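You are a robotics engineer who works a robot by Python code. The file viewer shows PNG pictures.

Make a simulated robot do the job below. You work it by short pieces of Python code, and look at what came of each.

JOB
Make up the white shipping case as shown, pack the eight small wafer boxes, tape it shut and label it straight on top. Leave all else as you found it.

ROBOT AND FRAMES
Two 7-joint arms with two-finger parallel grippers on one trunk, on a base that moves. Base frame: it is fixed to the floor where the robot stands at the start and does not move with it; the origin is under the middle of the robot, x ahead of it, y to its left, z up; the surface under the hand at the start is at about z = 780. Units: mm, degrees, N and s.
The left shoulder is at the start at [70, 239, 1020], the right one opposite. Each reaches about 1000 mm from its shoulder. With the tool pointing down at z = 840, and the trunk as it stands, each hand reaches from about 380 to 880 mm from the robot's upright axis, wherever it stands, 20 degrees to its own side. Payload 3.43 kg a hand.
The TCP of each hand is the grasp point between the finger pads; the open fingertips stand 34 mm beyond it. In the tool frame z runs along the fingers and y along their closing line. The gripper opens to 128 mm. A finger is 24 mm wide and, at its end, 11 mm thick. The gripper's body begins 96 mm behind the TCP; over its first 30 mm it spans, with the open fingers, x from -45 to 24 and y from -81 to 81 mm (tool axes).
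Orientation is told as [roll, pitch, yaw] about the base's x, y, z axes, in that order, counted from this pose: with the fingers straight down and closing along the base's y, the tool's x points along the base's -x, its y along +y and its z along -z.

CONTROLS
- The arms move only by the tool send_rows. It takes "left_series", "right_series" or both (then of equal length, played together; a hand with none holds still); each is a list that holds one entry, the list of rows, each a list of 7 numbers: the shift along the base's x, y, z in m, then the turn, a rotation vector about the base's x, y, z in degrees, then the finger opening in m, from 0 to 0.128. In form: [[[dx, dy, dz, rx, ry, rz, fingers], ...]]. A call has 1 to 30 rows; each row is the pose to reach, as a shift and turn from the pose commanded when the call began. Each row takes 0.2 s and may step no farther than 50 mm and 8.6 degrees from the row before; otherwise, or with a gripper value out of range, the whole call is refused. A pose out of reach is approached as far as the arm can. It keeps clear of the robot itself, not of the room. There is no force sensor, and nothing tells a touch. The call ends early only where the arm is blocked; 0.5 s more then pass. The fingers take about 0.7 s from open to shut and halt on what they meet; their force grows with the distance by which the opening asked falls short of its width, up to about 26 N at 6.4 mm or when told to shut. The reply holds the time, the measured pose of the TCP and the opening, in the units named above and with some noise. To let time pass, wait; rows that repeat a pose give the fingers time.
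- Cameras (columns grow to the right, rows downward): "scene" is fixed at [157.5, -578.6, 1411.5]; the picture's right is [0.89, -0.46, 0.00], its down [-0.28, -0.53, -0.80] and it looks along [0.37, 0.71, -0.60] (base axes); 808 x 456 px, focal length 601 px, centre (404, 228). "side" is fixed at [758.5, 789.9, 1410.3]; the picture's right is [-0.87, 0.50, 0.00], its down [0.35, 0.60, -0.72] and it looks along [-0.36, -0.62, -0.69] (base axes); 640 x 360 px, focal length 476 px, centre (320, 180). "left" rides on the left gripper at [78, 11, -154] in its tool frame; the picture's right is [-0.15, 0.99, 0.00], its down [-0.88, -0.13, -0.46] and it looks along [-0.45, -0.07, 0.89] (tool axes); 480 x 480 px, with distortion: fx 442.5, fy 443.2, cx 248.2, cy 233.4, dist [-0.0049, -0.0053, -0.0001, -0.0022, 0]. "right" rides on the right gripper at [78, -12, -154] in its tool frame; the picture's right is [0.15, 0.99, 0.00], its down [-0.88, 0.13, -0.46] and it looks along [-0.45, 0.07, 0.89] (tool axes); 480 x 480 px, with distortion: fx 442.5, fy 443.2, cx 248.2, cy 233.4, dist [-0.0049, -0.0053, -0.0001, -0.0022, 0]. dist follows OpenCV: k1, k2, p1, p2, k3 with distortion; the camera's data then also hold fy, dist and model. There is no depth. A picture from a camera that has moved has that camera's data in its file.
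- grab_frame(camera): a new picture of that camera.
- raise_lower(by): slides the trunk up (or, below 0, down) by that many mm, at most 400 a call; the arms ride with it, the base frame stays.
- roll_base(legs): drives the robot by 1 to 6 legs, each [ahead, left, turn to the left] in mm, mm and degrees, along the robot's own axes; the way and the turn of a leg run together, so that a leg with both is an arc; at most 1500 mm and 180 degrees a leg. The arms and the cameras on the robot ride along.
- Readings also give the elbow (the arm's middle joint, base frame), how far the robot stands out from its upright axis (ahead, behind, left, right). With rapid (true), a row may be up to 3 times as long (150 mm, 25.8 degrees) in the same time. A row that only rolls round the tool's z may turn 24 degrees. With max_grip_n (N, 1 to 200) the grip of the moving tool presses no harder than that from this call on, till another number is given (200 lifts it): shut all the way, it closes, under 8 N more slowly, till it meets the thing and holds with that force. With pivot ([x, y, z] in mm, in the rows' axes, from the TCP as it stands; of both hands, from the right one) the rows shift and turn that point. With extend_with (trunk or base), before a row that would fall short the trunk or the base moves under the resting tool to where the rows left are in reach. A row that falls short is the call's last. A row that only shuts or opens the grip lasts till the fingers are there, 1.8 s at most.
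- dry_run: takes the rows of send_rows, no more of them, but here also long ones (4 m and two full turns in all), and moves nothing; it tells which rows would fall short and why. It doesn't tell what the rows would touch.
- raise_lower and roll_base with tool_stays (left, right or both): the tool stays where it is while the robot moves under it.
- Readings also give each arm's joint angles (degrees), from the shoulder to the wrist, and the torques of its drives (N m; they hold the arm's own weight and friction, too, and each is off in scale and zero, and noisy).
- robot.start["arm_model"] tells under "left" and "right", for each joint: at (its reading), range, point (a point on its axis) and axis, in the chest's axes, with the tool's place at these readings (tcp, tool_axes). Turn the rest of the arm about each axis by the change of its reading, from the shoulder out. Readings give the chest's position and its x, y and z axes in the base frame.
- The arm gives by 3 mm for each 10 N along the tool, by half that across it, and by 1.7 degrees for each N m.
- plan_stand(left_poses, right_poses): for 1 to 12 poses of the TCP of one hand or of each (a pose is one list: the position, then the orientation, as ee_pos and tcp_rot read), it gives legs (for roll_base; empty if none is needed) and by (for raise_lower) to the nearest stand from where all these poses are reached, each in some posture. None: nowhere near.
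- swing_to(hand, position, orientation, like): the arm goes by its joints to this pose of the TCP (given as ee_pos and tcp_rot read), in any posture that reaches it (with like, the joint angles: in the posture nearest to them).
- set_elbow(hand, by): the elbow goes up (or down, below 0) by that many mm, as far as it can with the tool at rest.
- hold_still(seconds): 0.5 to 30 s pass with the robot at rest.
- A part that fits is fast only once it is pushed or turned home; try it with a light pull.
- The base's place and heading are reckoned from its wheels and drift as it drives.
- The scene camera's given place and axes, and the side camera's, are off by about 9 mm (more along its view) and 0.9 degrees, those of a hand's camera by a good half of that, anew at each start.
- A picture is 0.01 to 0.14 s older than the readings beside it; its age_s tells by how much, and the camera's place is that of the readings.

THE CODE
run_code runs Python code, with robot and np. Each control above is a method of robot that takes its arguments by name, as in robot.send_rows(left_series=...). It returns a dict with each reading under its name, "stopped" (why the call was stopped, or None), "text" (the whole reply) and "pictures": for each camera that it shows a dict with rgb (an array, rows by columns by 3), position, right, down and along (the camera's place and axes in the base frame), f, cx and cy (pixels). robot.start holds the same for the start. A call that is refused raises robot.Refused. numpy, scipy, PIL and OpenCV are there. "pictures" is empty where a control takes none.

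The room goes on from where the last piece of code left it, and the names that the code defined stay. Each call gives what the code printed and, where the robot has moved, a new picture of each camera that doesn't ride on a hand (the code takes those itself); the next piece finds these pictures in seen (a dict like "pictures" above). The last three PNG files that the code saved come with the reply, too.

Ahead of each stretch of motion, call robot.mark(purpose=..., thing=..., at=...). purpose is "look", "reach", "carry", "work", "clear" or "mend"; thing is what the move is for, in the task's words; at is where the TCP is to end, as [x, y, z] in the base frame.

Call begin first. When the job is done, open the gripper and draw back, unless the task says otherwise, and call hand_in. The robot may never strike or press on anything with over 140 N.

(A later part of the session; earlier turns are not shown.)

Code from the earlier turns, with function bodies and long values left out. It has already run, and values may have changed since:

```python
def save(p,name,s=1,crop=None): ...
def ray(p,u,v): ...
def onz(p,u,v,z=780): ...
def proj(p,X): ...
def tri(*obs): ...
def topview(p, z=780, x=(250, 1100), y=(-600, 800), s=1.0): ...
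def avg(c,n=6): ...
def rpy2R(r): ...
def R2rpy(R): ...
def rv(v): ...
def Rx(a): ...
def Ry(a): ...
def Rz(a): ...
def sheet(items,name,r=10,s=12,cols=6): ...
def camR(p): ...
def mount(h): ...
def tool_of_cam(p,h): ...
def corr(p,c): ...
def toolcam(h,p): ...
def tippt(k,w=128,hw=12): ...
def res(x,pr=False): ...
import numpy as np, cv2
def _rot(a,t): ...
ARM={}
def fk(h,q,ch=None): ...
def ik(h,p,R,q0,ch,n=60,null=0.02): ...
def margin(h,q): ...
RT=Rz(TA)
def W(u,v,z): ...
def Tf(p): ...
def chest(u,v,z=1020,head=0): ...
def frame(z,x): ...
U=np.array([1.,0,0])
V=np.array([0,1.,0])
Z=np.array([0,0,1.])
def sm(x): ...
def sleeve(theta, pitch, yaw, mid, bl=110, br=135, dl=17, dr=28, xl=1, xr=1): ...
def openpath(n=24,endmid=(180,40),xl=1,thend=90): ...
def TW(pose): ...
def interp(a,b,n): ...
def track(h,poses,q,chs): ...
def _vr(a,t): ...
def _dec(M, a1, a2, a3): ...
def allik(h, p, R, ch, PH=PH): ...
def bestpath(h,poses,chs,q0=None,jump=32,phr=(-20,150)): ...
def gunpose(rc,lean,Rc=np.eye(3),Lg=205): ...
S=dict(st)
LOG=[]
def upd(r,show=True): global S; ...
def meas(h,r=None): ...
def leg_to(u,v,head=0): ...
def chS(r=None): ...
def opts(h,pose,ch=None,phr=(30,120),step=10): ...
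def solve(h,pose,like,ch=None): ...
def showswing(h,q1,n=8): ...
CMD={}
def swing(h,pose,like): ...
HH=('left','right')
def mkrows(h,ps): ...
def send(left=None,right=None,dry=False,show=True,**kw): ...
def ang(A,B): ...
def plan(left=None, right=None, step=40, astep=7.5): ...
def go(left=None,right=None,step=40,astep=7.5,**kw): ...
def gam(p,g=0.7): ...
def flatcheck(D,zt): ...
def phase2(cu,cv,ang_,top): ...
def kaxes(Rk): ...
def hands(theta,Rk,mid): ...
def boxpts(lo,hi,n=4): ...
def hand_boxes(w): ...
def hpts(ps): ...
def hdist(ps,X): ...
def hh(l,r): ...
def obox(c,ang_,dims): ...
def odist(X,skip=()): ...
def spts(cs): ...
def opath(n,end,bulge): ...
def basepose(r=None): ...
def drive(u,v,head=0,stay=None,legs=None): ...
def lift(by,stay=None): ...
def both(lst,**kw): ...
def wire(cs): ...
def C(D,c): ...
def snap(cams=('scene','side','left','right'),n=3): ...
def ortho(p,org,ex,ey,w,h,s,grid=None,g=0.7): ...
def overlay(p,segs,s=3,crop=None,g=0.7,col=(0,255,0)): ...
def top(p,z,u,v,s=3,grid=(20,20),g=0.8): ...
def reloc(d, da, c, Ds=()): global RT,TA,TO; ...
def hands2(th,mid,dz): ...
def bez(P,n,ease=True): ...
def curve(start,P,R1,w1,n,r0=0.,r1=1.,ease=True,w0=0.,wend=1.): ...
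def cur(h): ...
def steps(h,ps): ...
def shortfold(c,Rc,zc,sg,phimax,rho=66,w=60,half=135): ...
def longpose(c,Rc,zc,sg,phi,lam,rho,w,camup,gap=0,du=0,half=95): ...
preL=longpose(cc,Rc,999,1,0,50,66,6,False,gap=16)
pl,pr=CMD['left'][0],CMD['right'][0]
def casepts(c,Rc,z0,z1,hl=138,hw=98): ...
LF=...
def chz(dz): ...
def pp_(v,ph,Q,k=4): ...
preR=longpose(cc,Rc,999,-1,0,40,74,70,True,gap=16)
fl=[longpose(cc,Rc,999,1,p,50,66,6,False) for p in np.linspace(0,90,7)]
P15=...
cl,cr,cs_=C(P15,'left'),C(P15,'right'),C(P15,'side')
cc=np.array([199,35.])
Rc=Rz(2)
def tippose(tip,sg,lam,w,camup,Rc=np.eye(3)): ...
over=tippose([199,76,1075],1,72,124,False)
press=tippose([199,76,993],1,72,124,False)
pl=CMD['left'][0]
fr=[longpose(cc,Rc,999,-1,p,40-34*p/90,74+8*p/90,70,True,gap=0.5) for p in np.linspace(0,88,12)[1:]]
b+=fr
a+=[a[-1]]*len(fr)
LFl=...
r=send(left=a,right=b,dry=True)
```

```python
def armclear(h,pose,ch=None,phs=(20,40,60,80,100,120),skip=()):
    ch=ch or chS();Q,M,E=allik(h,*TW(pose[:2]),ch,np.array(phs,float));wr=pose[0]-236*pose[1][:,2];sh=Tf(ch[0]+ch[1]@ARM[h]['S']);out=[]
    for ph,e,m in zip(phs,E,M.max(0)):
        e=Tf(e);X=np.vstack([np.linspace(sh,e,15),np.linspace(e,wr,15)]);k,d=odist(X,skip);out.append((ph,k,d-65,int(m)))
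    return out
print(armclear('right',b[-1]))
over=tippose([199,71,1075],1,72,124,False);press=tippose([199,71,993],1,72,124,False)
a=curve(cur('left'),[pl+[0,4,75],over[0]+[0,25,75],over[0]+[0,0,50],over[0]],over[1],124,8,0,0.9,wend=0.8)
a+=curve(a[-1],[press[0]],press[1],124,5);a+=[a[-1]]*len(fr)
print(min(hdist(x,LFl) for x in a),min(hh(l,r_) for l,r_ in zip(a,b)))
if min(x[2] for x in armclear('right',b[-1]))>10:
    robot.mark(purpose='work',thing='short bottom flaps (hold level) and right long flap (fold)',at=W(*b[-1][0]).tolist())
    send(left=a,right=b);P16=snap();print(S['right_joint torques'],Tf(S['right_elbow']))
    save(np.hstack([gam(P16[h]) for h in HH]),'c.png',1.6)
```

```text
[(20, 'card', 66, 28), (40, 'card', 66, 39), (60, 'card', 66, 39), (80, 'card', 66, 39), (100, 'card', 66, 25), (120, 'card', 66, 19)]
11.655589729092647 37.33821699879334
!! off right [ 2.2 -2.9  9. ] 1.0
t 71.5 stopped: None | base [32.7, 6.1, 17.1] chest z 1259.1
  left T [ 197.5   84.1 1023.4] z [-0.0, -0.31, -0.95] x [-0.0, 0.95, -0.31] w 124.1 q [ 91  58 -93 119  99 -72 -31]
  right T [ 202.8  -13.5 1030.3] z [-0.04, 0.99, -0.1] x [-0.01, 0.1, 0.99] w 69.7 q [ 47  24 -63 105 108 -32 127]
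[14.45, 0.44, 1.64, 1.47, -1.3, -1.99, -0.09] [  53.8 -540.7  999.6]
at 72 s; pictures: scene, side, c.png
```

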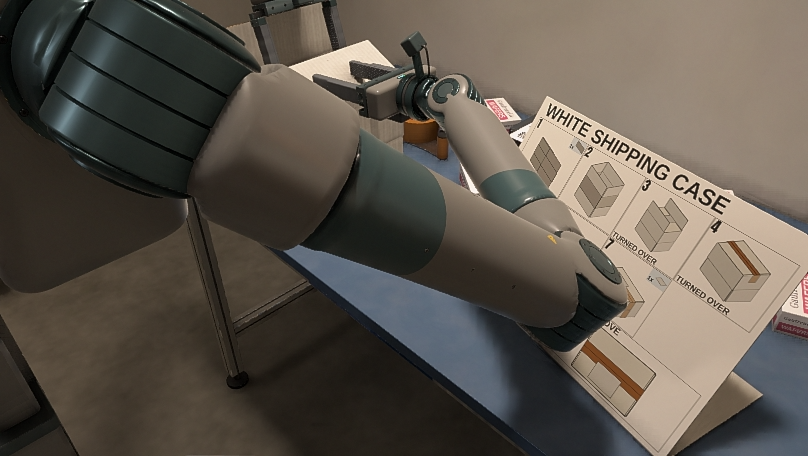

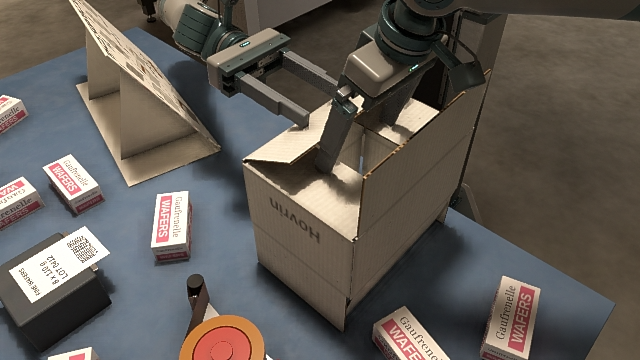

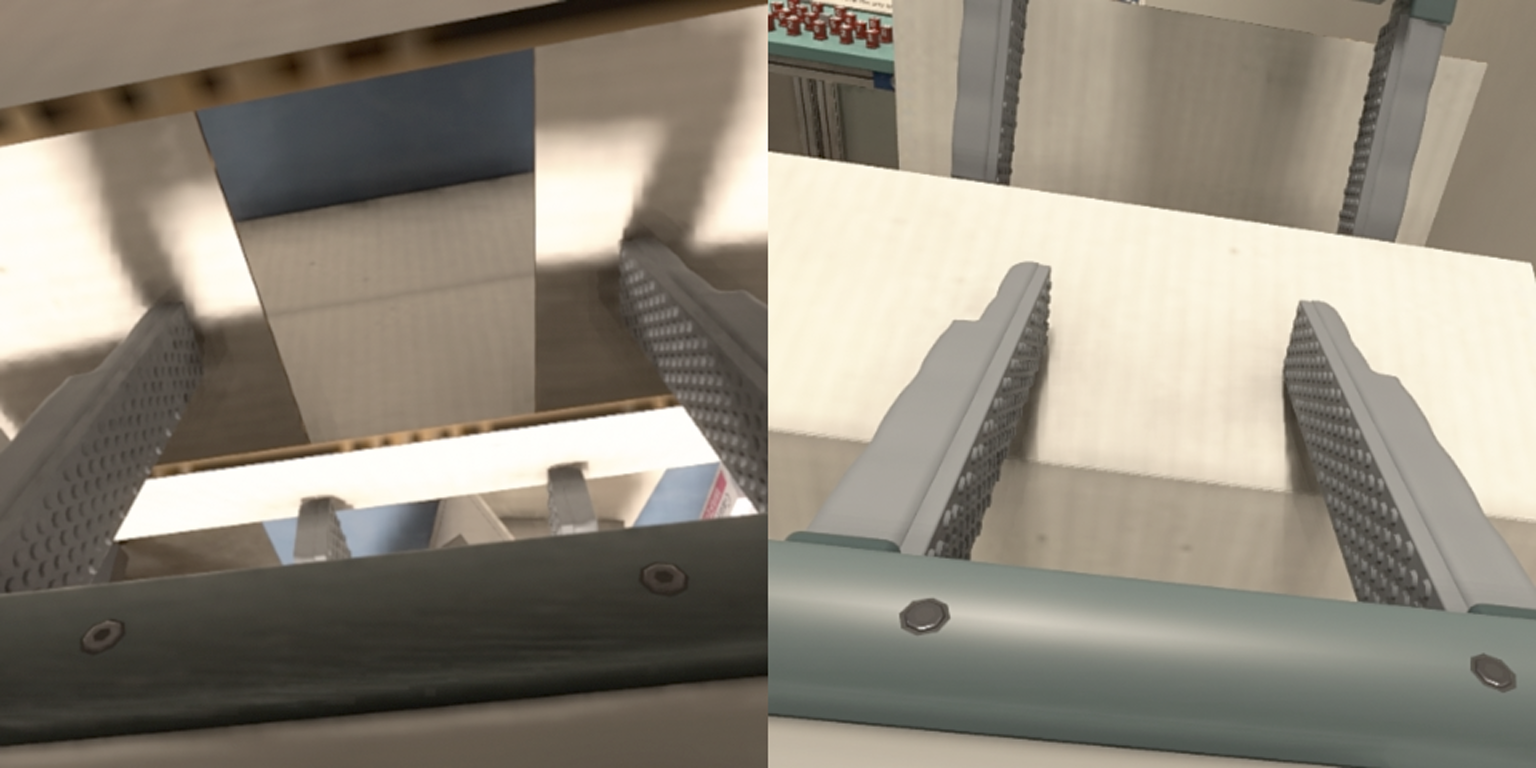

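```python
print(S['text'])
def gravreg(h,q):
    # torque regressor: per link first moment (3) + mass, in chest axes
    m=ARM[h];R=np.eye(3);t=np.zeros(3);pts=[];axs=[];Rs=[]
    for i in range(7):
        pts.append(R@m['pt'][i]+t);axs.append(R@m['ax'][i]);Ri=_rot(m['ax'][i],np.radians(q[i]-m['at'][i]));t=t+R@(m['pt'][i]-Ri@m['pt'][i]);R=R@Ri;Rs.append(R)
    Y=np.zeros((7,28))
    for j in range(7):
        for i in range(j,7):
            c=np.cross(Z,axs[j])
            Y[j,4*i]=c@(pts[i]-pts[j])/1000;Y[j,4*i+1:4*i+4]=c@Rs[i]
    return Y
def fitgrav(h,idx):
    Y=np.vstack([np.c_[gravreg(h,LOG[i][h+'_joint angles']),np.eye(7)*0.3] for i in idx]);y=np.concatenate([LOG[i][h+'_joint torques'] for i in idx])
    w=np.tile(1/TS,len(idx));return np.linalg.solve((Y*w[:,None]).T@(Y*w[:,None])+1e-3*np.eye(35),(Y*w[:,None]).T@(y*w))
TS=np.array([1,1,.5,.5,.15,.2,.04])
def tres(h,r,th): return np.array(r[h+'_joint torques'])-np.c_[gravreg(h,r[h+'_joint angles']),np.eye(7)*0.3]@th
def force(h,r,th,off=(0,0,34)):
    ch=chS(r);p,R,pts,axs=fk(h,r[h+'_joint angles'],ch);J=np.cross(axs,p+R@np.array(off,float)-pts)/1000
    return RT.T@np.linalg.lstsq(J/TS[:,None],tres(h,r,th)/TS,rcond=None)[0]   # force the hand exerts
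FREE={h:list(range(len(LOG)-1)) for h in HH};GV={h:fitgrav(h,FREE[h]) for h in HH}
for h in HH:
    print(h,[force(h,r,GV[h]).round().tolist() for r in LOG[-6:]],tres(h,S,GV[h]))
save(gam(P16['side'])[30:350,200:510],'a.png',4);save(gam(P16['scene'])[0:200,230:500],'b.png',5)
```

```text
t: 71.5
left_ee_pos: [458.9, 386.0, 1023.4]
left_tcp_rot: [-0.2, -18.2, -72.8]
left_gripper_width: 124.1
left_joint angles: [90.8, 58.5, -92.8, 118.6, 98.8, -72.4, -31.4]
left_joint torques: [18.19, -1.16, 8.59, 0.08, 0.77, 1.42, -0.08]
left_elbow: [169.0, 660.9, 1262.2]
right_ee_pos: [492.6, 294.2, 1030.3]
right_tcp_rot: [1.2, 84.2, -69.7]
right_gripper_width: 69.7
right_joint angles: [47.0, 24.1, -63.4, 104.6, 107.6, -31.9, 127.1]
right_joint torques: [14.45, 0.44, 1.64, 1.47, -1.3, -1.99, -0.09]
right_elbow: [504.7, -253.5, 999.6]
left joints allow a turn about the tool's z of: [140.0, -200.0]
right joints allow a turn about the tool's z of: [90.0, -300.0]
trunk travel left (down, up): [-740.0, 200.0]
robot x, y, heading: [32.7, 6.1, 17.1]
stands out: [599.0, 299.0, 660.0, 465.0]
chest position: [35.5, 6.7, 1259.1]
chest axes: [[0.9561, 0.2929, -0.0023], [-0.2929, 0.9561, -0.0001], [0.0022, 0.0008, 1.0]]
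left [[1.0, 0.0, -0.0], [-0.0, 1.0, -1.0], [0.0, 0.0, 1.0], [0.0, 0.0, -3.0], [-0.0, 1.0, 1.0], [0.0, -4.0, -1.0]] [-1.  -1.3  0.3  1.   0.5  0.9  0. ]
right [[-1.0, -0.0, 1.0], [0.0, -1.0, -2.0], [-0.0, -1.0, 1.0], [-1.0, -0.0, -3.0], [-1.0, -1.0, -0.0], [-0.0, 3.0, -16.0]] [-8.1  2.  -7.6 -5.7 -1.6 -2.7 -0.1]
at 72 s; pictures: a.png, b.png
```

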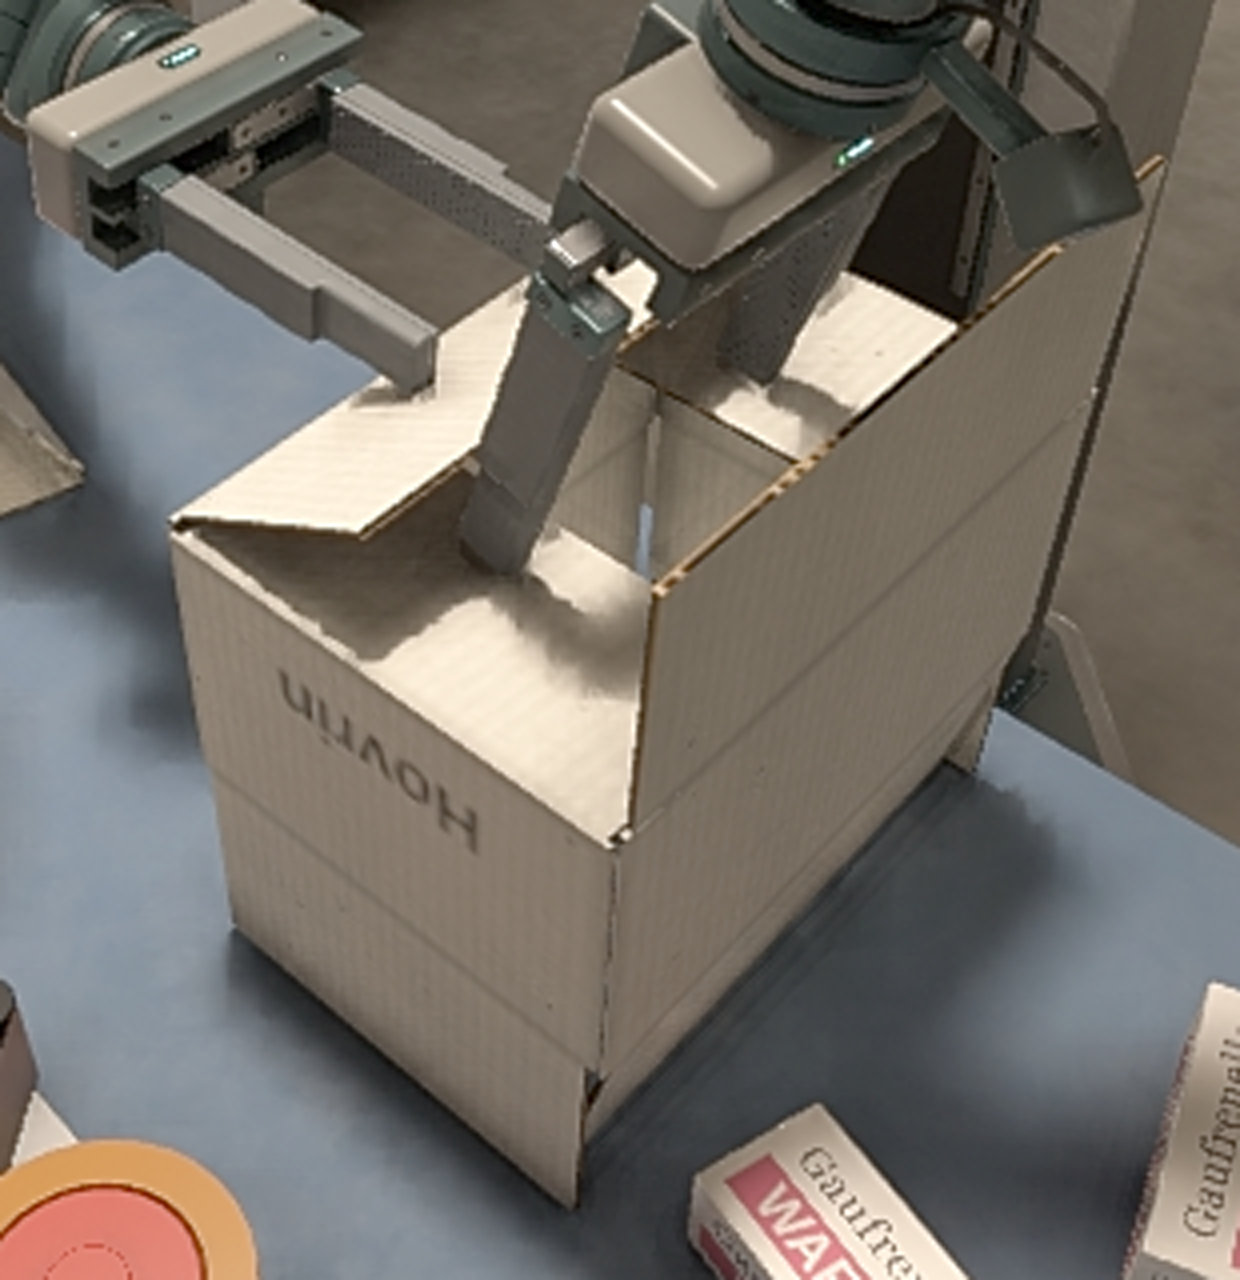

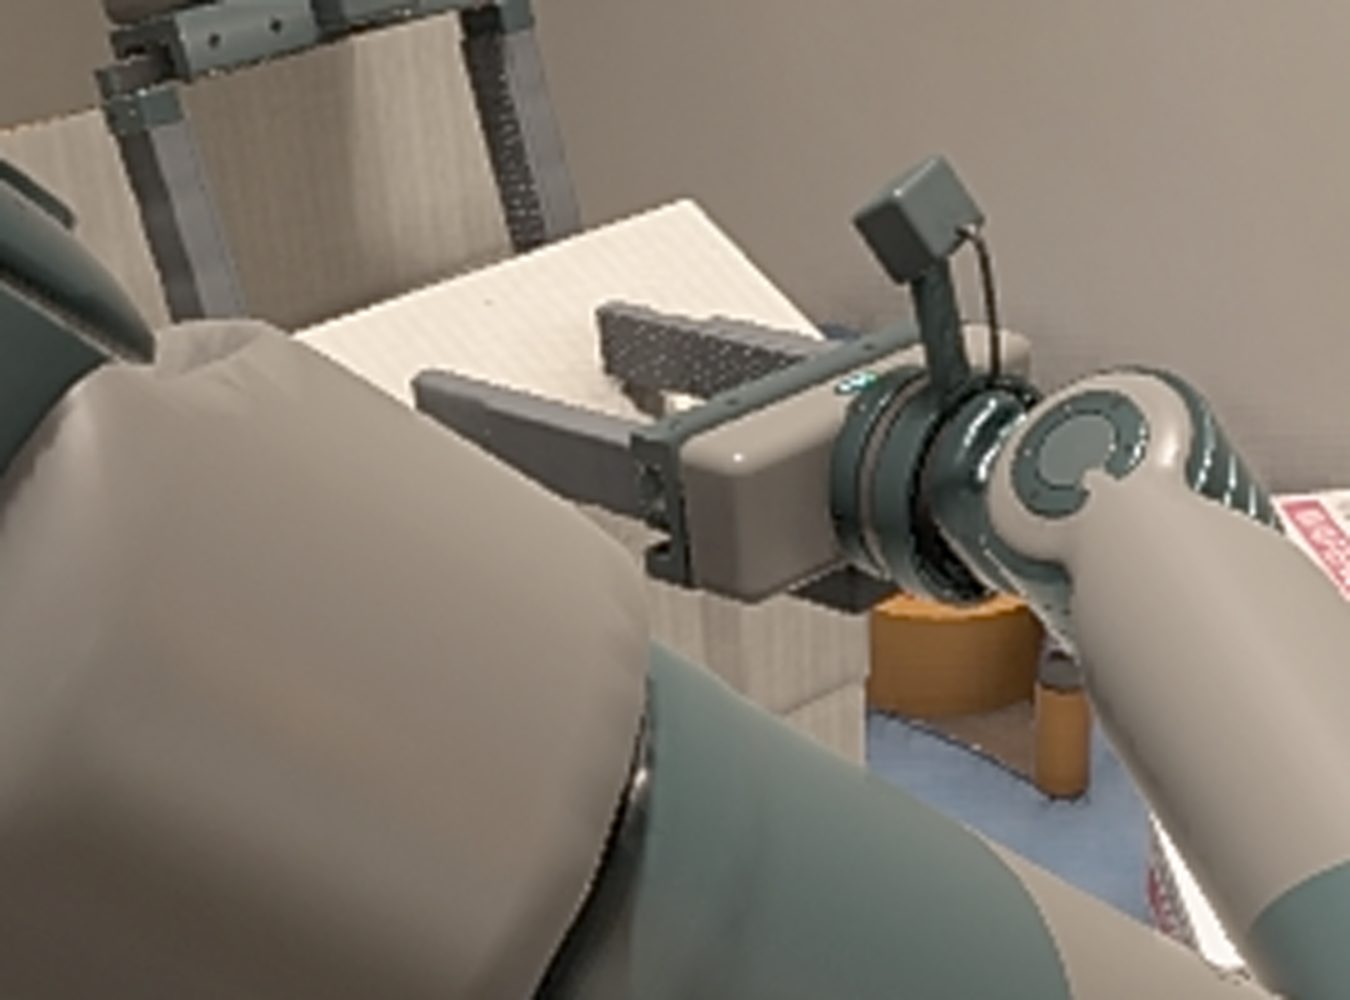

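```python
cs_=C(P16,'side');f=lambda x,y,z:onz(cs_,200+x/4,30+y/4,z)
print('top FL',f(618,840,990),'FR',f(178,525,990),'NL',f(1098,388,992))
print('short foot far',f(575,1208,780.5),f(233,928,780.5),'near',f(972,770,780.5))
print('long left foot',f(586,1140,780.5),f(948,758,780.5),'lower crease',f(600,1078,873),f(1005,668,873))
print('right flap tip',f(362,538,1030),f(362,538,1040),'left flap tip',f(657,595,1087),f(1160,158,1087))
cr=C(P16,'right');print('right hinge',onz(cr,0,430/1.6,994),onz(cr,480,520/1.6,994))
```

```text
top FL [327.  182.5 990. ] FR [325.2 -11.7 990. ] NL [ 56.2 175.4 992. ]
short foot far [332.  176.8 780.5] [334.6  -5.9 780.5] near [ 59.7 166.3 780.5]
long left foot [308.9 161.8 780.5] [ 60.9 154.8 780.5] lower crease [331. 184. 873.] [ 84.7 179.7 873. ]
right flap tip [ 317.1   71.5 1030. ] [ 324.4   79.9 1040. ] left flap tip [ 323.9  187.7 1087. ] [  59.2  176.8 1087. ]
right hinge [100.4 -15.5 994. ] [314.3  -7.1 994. ]
at 72 s; pictures: none, as the robot has not moved
```

```python
pl,pr=CMD['left'][0],CMD['right'][0]
preL=longpose(np.array([194,81.]),Rc,995,1,0,50,70,6,False,gap=9)
a=[(pl+[0,7,6],CMD['left'][1],124),(pl+[0,16,28],CMD['left'][1],118)]
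a+=curve(a[-1],[pl+[0,45,135],[196,170,1175],preL[0]+[0,18,75],preL[0]],preL[1],6,12,0.2,1,wend=0.7)
b=[(pr+[0,0,2],CMD['right'][1],70),(pr+[0,0,2],CMD['right'][1],70),(pr+[0,0,1],CMD['right'][1],70)]
b+=curve(b[-1],[pr+[0,-22,4]],CMD['right'][1],70,7);b+=[b[-1]]*4
LFl=np.array([np.array([194,81,0])+Rc@np.array([x,98,z]) for x in np.linspace(-133,133,60) for z in np.linspace(995,1090,20)])
print(steps('left',a),[round(hdist(x,LFl)) for x in a])
r=send(left=a,right=b,dry=True)
if 'every row' in r['text'] and min(hdist(x,LFl) for x in a)>7:
    robot.mark(purpose='mend',thing='shipping case (set it upright over its feet) and reach for the left long flap',at=W(*a[-1][0]).tolist())
    send(left=a,right=b);P17=snap();print([force(h,S,GV[h]) for h in HH])
    save(np.hstack([gam(P17[h]) for h in HH]),'c.png',1.6);save(gam(P17['side'])[30:350,200:510],'a.png',4)
```

```text
(np.float64(25.1), np.float64(2.9)) [43, 52, 52, 51, 47, 40, 33, 29, 27, 26, 20, 13, 12, 9]
every row is in reach
!! off left [-0.2  4.2  6.8] 0.6
t 75.6 stopped: None | base [32.7, 6.1, 17.1] chest z 1259.4
  left T [ 189.   223.1 1090.1] z [0.03, -0.64, -0.77] x [-0.02, 0.77, -0.64] w 4.8 q [ 88  78 -86 106 126 -73 -65]
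  right T [ 200.7  -32.2 1026.9] z [-0.03, 0.99, -0.12] x [-0.01, 0.12, 0.99] w 69.9 q [ 47  26 -63 106 108 -33 127]
[array([  0.7,  -3.2, -21.9]), array([-0.6, -3.2, -0.3])]
at 76 s; pictures: scene, side, c.png, a.png
```

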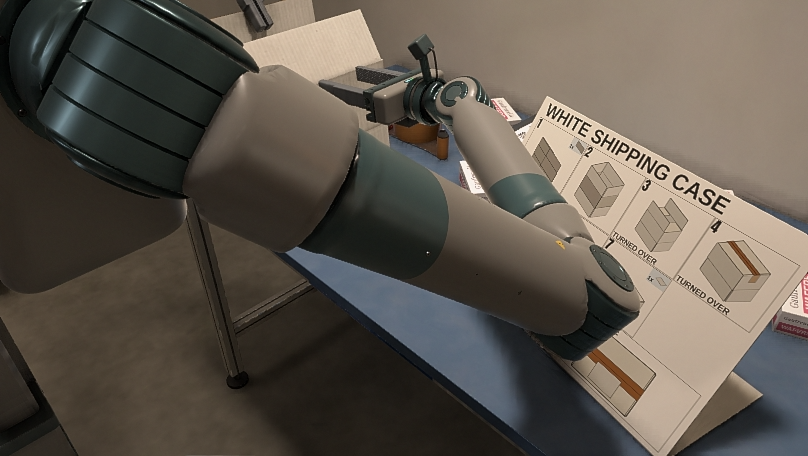

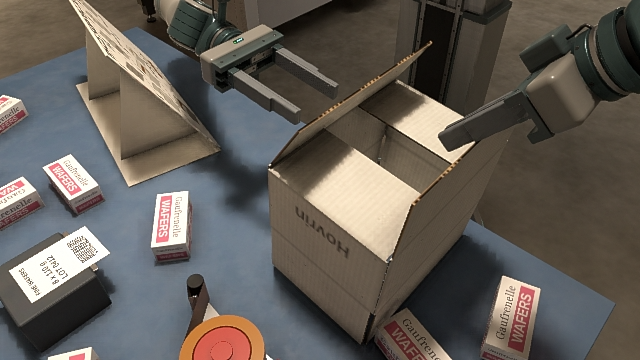

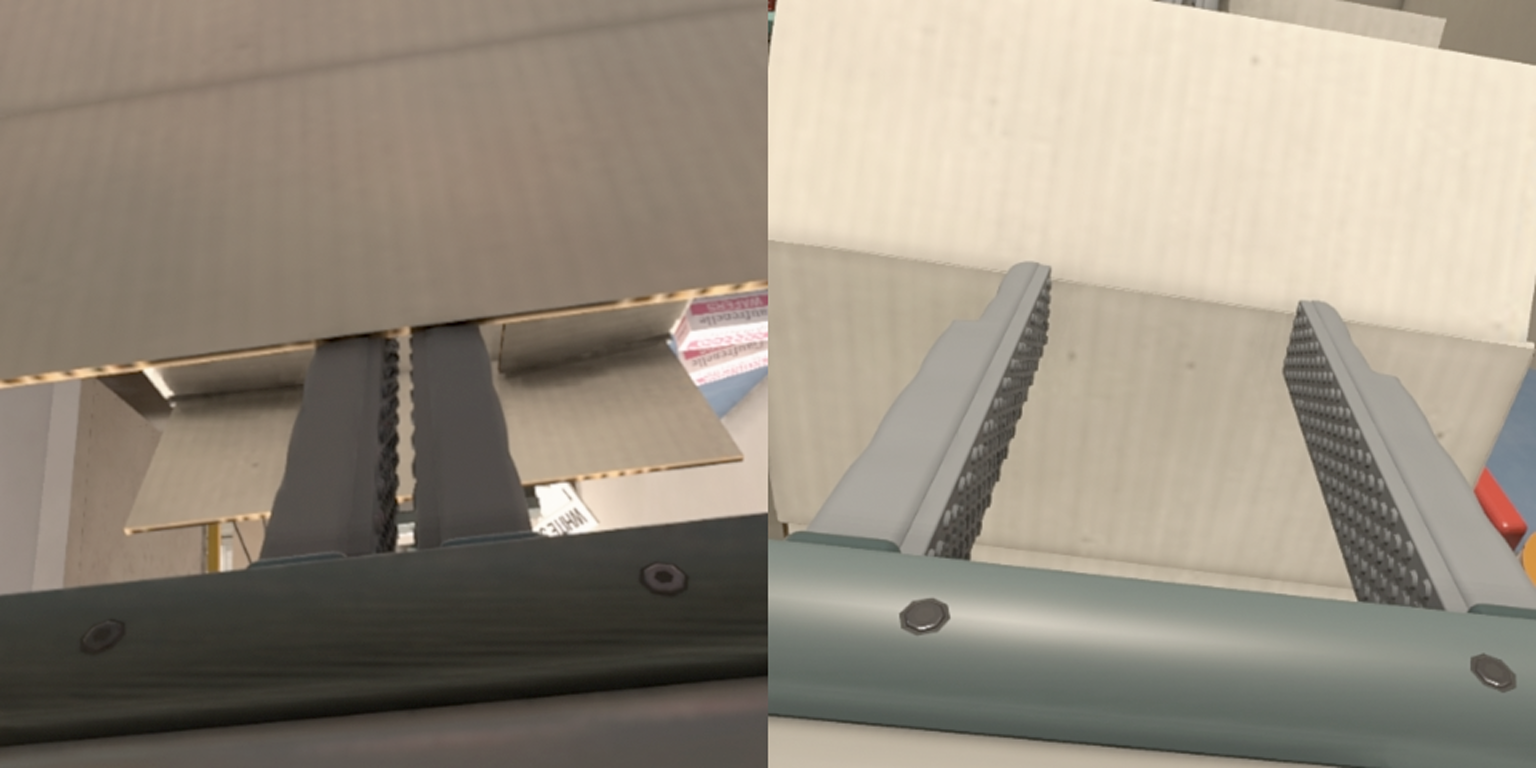

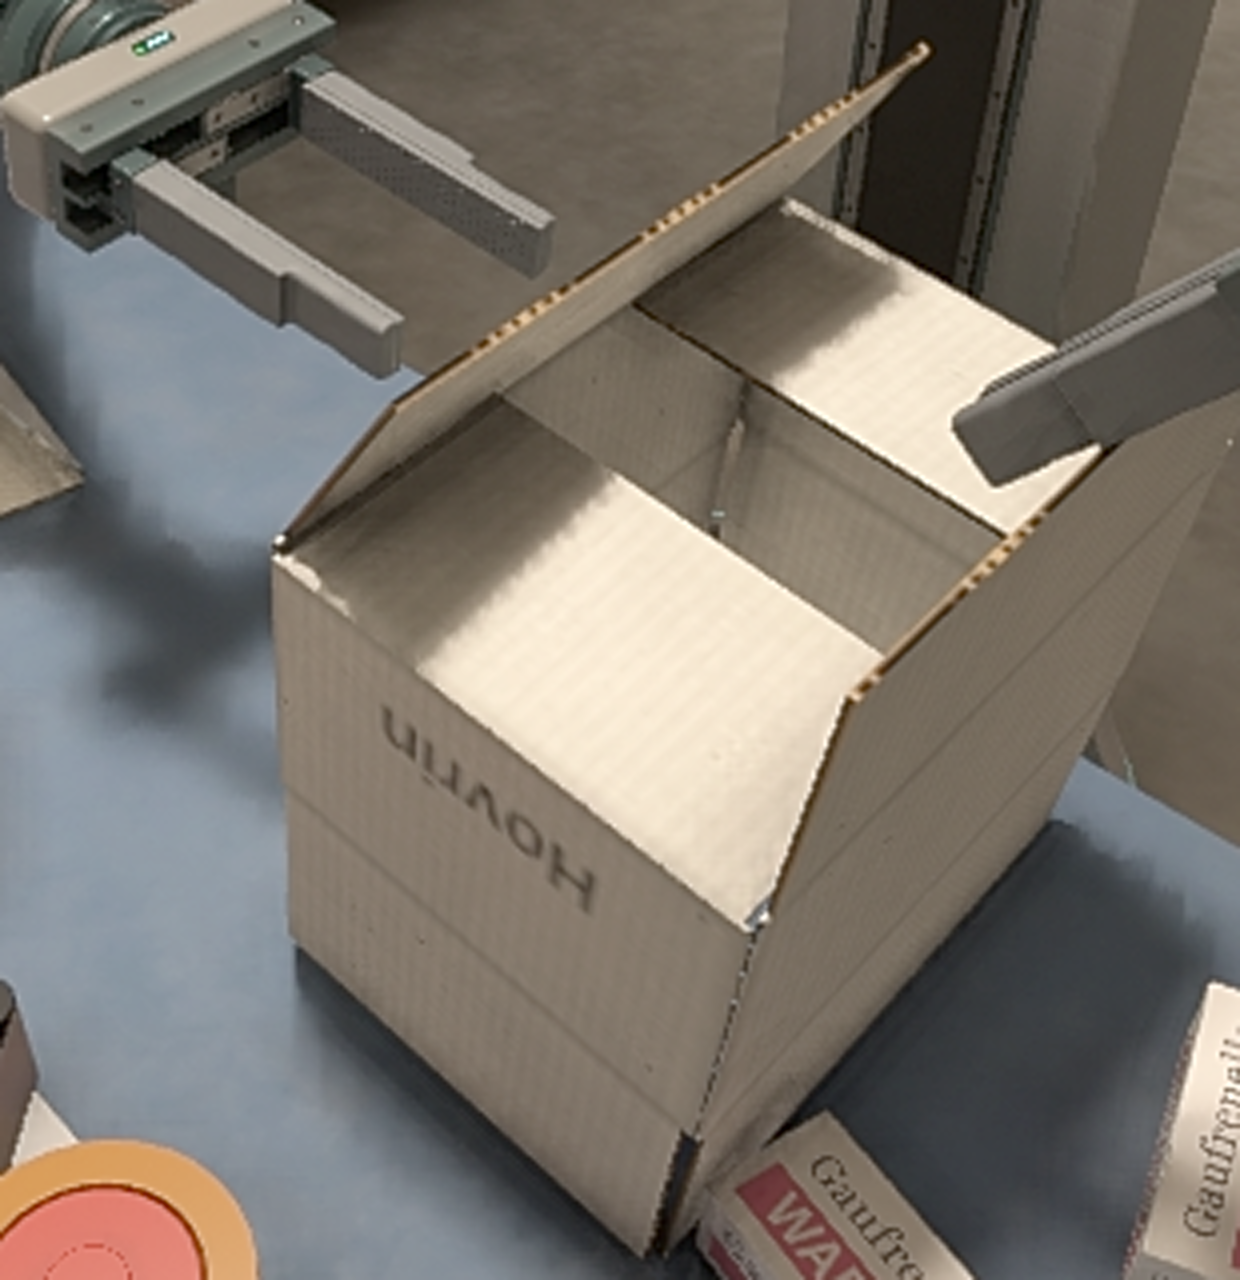

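```python
robot.mark(purpose='mend',thing='shipping case (let it settle upright)',at=W(*(CMD['left'][0]+[0,0,70])).tolist())
pl=CMD['left'][0]
go(left=[(pl+[0,2,22],None,6,3),(pl+[0,0,70],None,6,5)])
P18=snap();print([force(h,S,GV[h]) for h in HH])
save(np.hstack([gam(P18[h]) for h in HH]),'c.png',1.6);save(gam(P18['side'])[30:360,200:510],'a.png',4)
```

```text
t 77.9 stopped: None | base [32.7, 6.1, 17.1] chest z 1259.9
  left T [ 189.8  221.3 1152.2] z [0.02, -0.65, -0.76] x [-0.03, 0.76, -0.65] w 4.9 q [ 94  78 -84 105 128 -80 -60]
  right T [ 202.5  -30.8 1026.9] z [-0.04, 0.99, -0.13] x [-0.01, 0.13, 0.99] w 69.9 q [ 47  27 -63 106 108 -33 128]
[array([-0.2,  1. ,  1.4]), array([-0.1, -2.3, -0.8])]
at 78 s; pictures: scene, side, c.png, a.png
```

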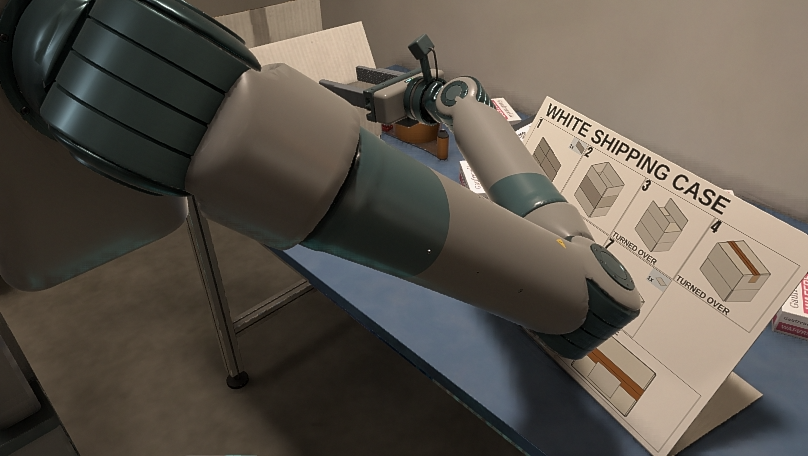

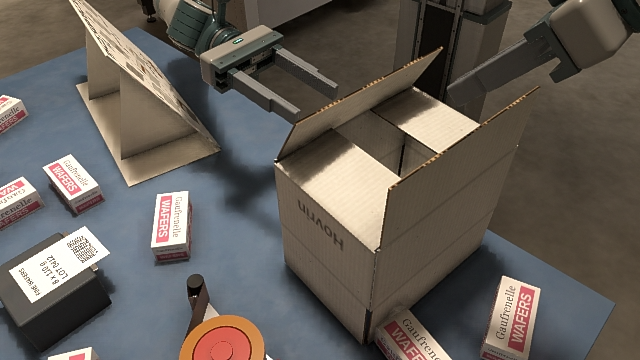

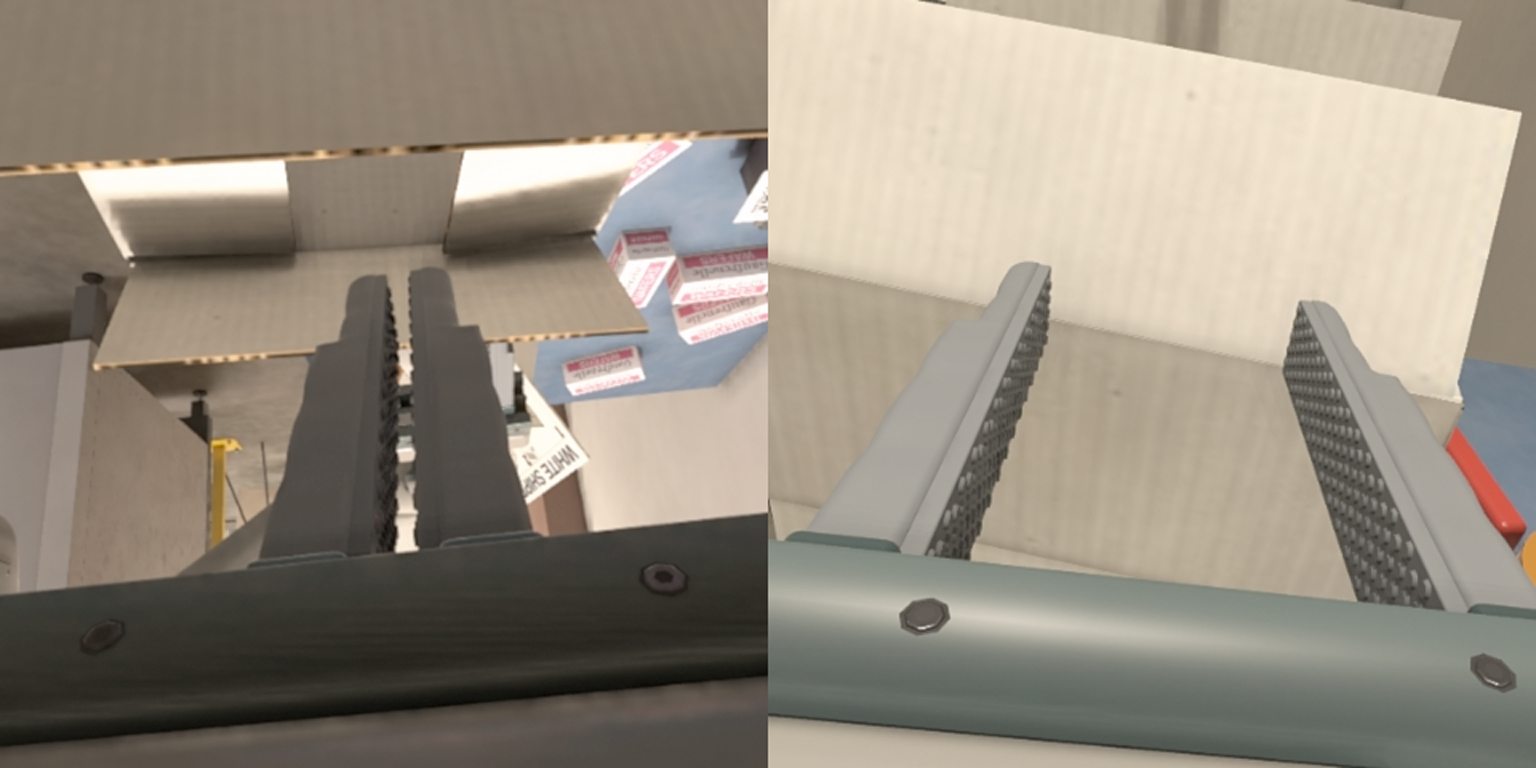

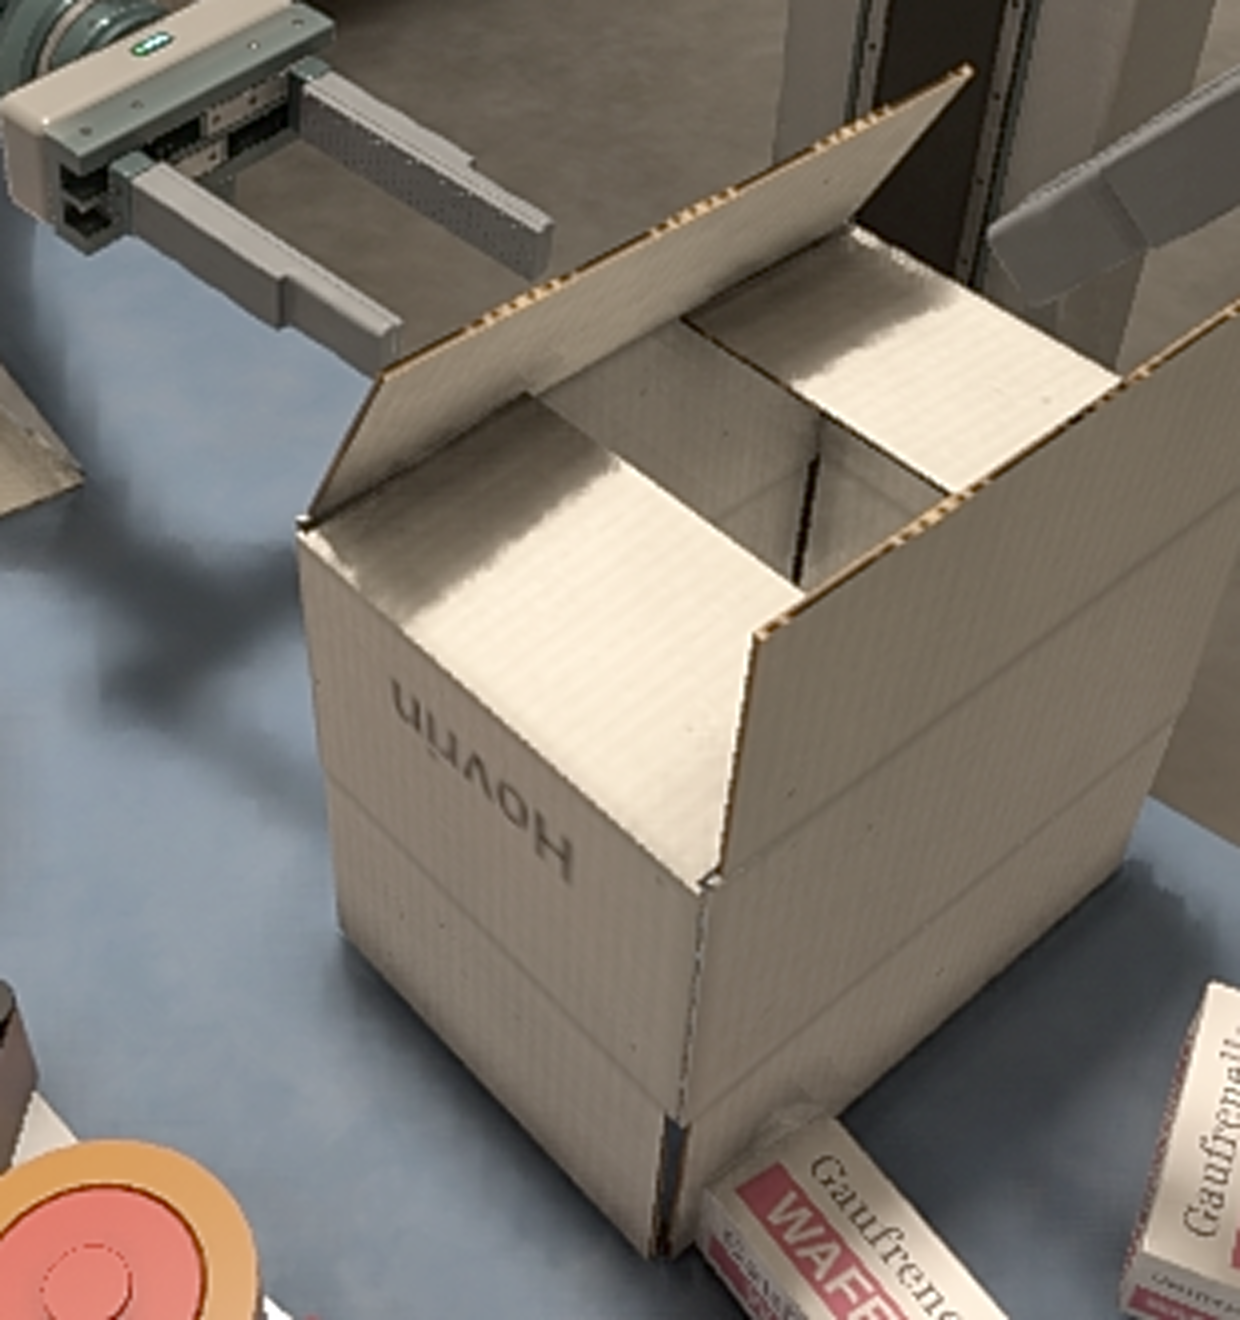

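```python
cs_=C(P18,'side');f=lambda x,y,z:onz(cs_,200+x/4,30+y/4,z);cl=C(P18,'left');cr=C(P18,'right')
print('side crease FL',f(710,880,995),'FR',f(303,523,995),'NR',f(853,224,995),'NL',onz(cs_,519,146,995))
print('left flap tips',f(758,636,1092),onz(cs_,540,86,1092),'feet',f(668,1262,780.5),f(1122,868,780.5),'lower crease',f(685,1125,876),f(1175,720,876))
print('tri FR',tri((cs_,200+303/4,30+523/4),(cl,594/1.6,236/1.6),(cr,(1461-768)/1.6,400/1.6)),'tri NR',tri((cs_,200+853/4,30+224/4),(cl,131/1.6,262/1.6)))
print('right flap tip',tri((cs_,200+383/4,30+376/4),(cl,648/1.6,330/1.6),(cr,(1521-768)/1.6,112/1.6)),tri((cs_,200+970/4,30+68/4),(cl,95/1.6,369/1.6)))
print('left flap tip far',tri((cs_,200+758/4,30+636/4),(cr,(1461-768)/1.6,20/1.6)))
print('left edge by left cam',onz(cl,0,172/1.6,1092),onz(cl,480,131/1.6,1092))
```

```text
side crease FL [323.7 212.4 995. ] FR [299.7  22.7 995. ] NR [ 32.4  51.9 995. ] NL [ 56.5 242.5 995. ]
left flap tips [ 322.6  217.3 1092. ] [  61.  243. 1092.] feet [325.  214.1 780.5] [ 63.  241.2 780.5] lower crease [327.  215.8 876. ] [ 67.6 242.6 876. ]
tri FR (array([301. ,  22.8, 996.5]), [1.0, 0.7, 0.8]) tri NR (array([  39.5,   56.1, 1001. ]), [0.6, 0.6])
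right flap tip (array([ 302.7,   68.1, 1080.6]), [0.9, 0.4, 0.9]) (array([  45.6,   97.2, 1084.2]), [0.0, 0.0])
left flap tip far (array([ 323.8,  217.3, 1092.1]), [0.8, 0.8])
left edge by left cam [  88.  238. 1092.] [ 295.9  218.6 1092. ]
at 78 s; pictures: none, as the robot has not moved
```

```python
Rp=Rz(-5.7)@frame(-Z,-U);pin=np.array([191.5,227,1011.])
stop=tippose([200,-65,980],-1,6,70,True)
a=curve(cur('left'),[[191,226,1165],[191.5,227,1150]],Rp,46,14,wend=0.6);a+=curve(a[-1],[[191.5,227,1095]],Rp,46,3)
b=curve(cur('right'),[[200,-95,1020],stop[0]],stop[1],70,8);b+=[b[-1]]*9
print(steps('left',a),min(hh(l,r_) for l,r_ in zip(a,b)),armclear('right',stop))
r=send(left=a,right=b,dry=True)
if 'every row' in r['text']:
    robot.mark(purpose='mend',thing='shipping case (pinch its left wall)',at=W(*pin).tolist())
    send(left=a,right=b);P19=snap(('side','left'))
    save(np.hstack([gam(P19['left']),cv2.resize(gam(P19['side'])[0:360,230:590],(480,480))]),'c.png',1.6)
```

```text
(np.float64(22.4), np.float64(8.0)) 221.41168368999433 [(20, 'card', 35, 34), (40, 'card', 35, 38), (60, 'card', 35, 38), (80, 'card', 35, 38), (100, 'card', 35, 32), (120, 'card', 35, 17)]
every row is in reach
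t 82.6 stopped: None | base [32.7, 6.1, 17.1] chest z 1262.2
  left T [ 191.5  228.6 1096.3] z [0.01, -0.0, -1.0] x [-0.99, 0.1, -0.01] w 46.1 q [102  66 -94 116  97 -94  44]
  right T [201.5 -96.7 983.2] z [-0.0, 0.99, -0.11] x [-0.0, 0.11, 0.99] w 69.9 q [ 38  32 -57 106 115 -37 115]
at 83 s; pictures: scene, side, c.png
```

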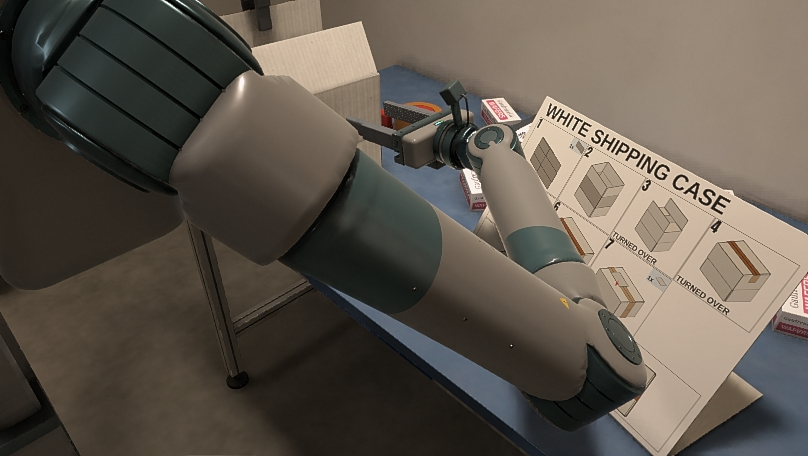

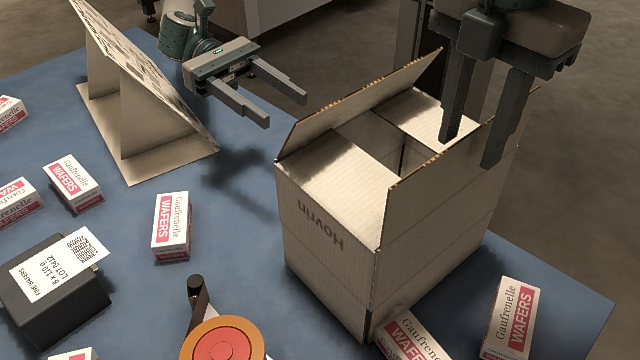

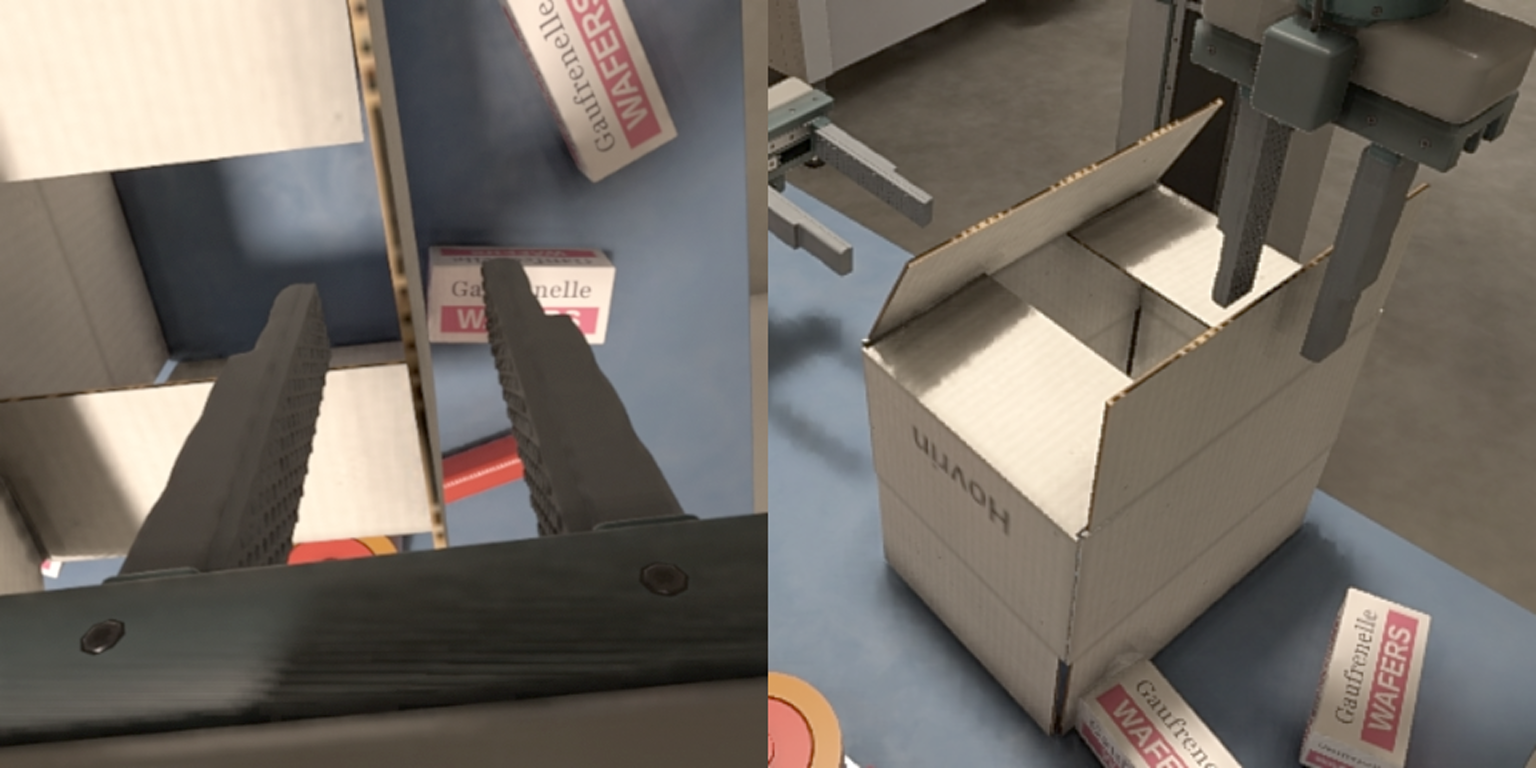

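```python
cl=C(P19,'left');print(onz(cl,362/1.6,142/1.6,1000),onz(cl,400/1.6,365/1.6,1000),Tf(S['right_elbow']))
tgt=np.array([200,35+96.5,1011.]);Rt=frame(-Z,-U)
a=curve(cur('left'),[pin],Rp,24,4);a+=[(pin,Rp,0)]*2+[(pin+[0,-3,7],Rp,0)]
a+=curve(a[-1],[[193,170,1021],tgt+[0,8,10],tgt+[0,0,6]],Rt,0,8,0.2,0.9);a+=[(tgt+[0,0,2],Rt,0),(tgt,Rt,0)]
print(steps('left',a))
robot.mark(purpose='mend',thing='shipping case (carry it back)',at=W(*tgt).tolist())
send(left=a);P20=snap();print([force(h,S,GV[h]) for h in HH])
cc=np.array([200,35.]);Rc=np.eye(3)
sg_=wire(casepts(cc,Rc,780.5,999,138,98))
save(overlay(C(P20,'side'),sg_,4,(170,20,480,350)),'a.png');save(np.hstack([overlay(C(P20,h),sg_,1.6) for h in HH]),'c.png')
```

```text
[ 152.9  222.6 1000. ] [ 238.9  214.9 1000. ] [  -3.3 -600.7  978.7]
(np.float64(24.9), np.float64(1.3))
t 87.0 stopped: None | base [32.7, 6.1, 17.1] chest z 1256.4
  left T [ 200.   133.4 1009. ] z [0.0, -0.01, -1.0] x [-1.0, 0.0, -0.0] w 3.1 q [ 96  56 -99 120  91 -84  64]
  right T [201.5 -96.8 983.3] z [-0.0, 0.99, -0.11] x [-0.0, 0.11, 0.99] w 69.6 q [ 39  33 -57 106 114 -37 116]
[array([ 0.6, -0.9,  1.7]), array([-0.5, -2.7,  0.4])]
at 87 s; pictures: scene, side, a.png, c.png
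```

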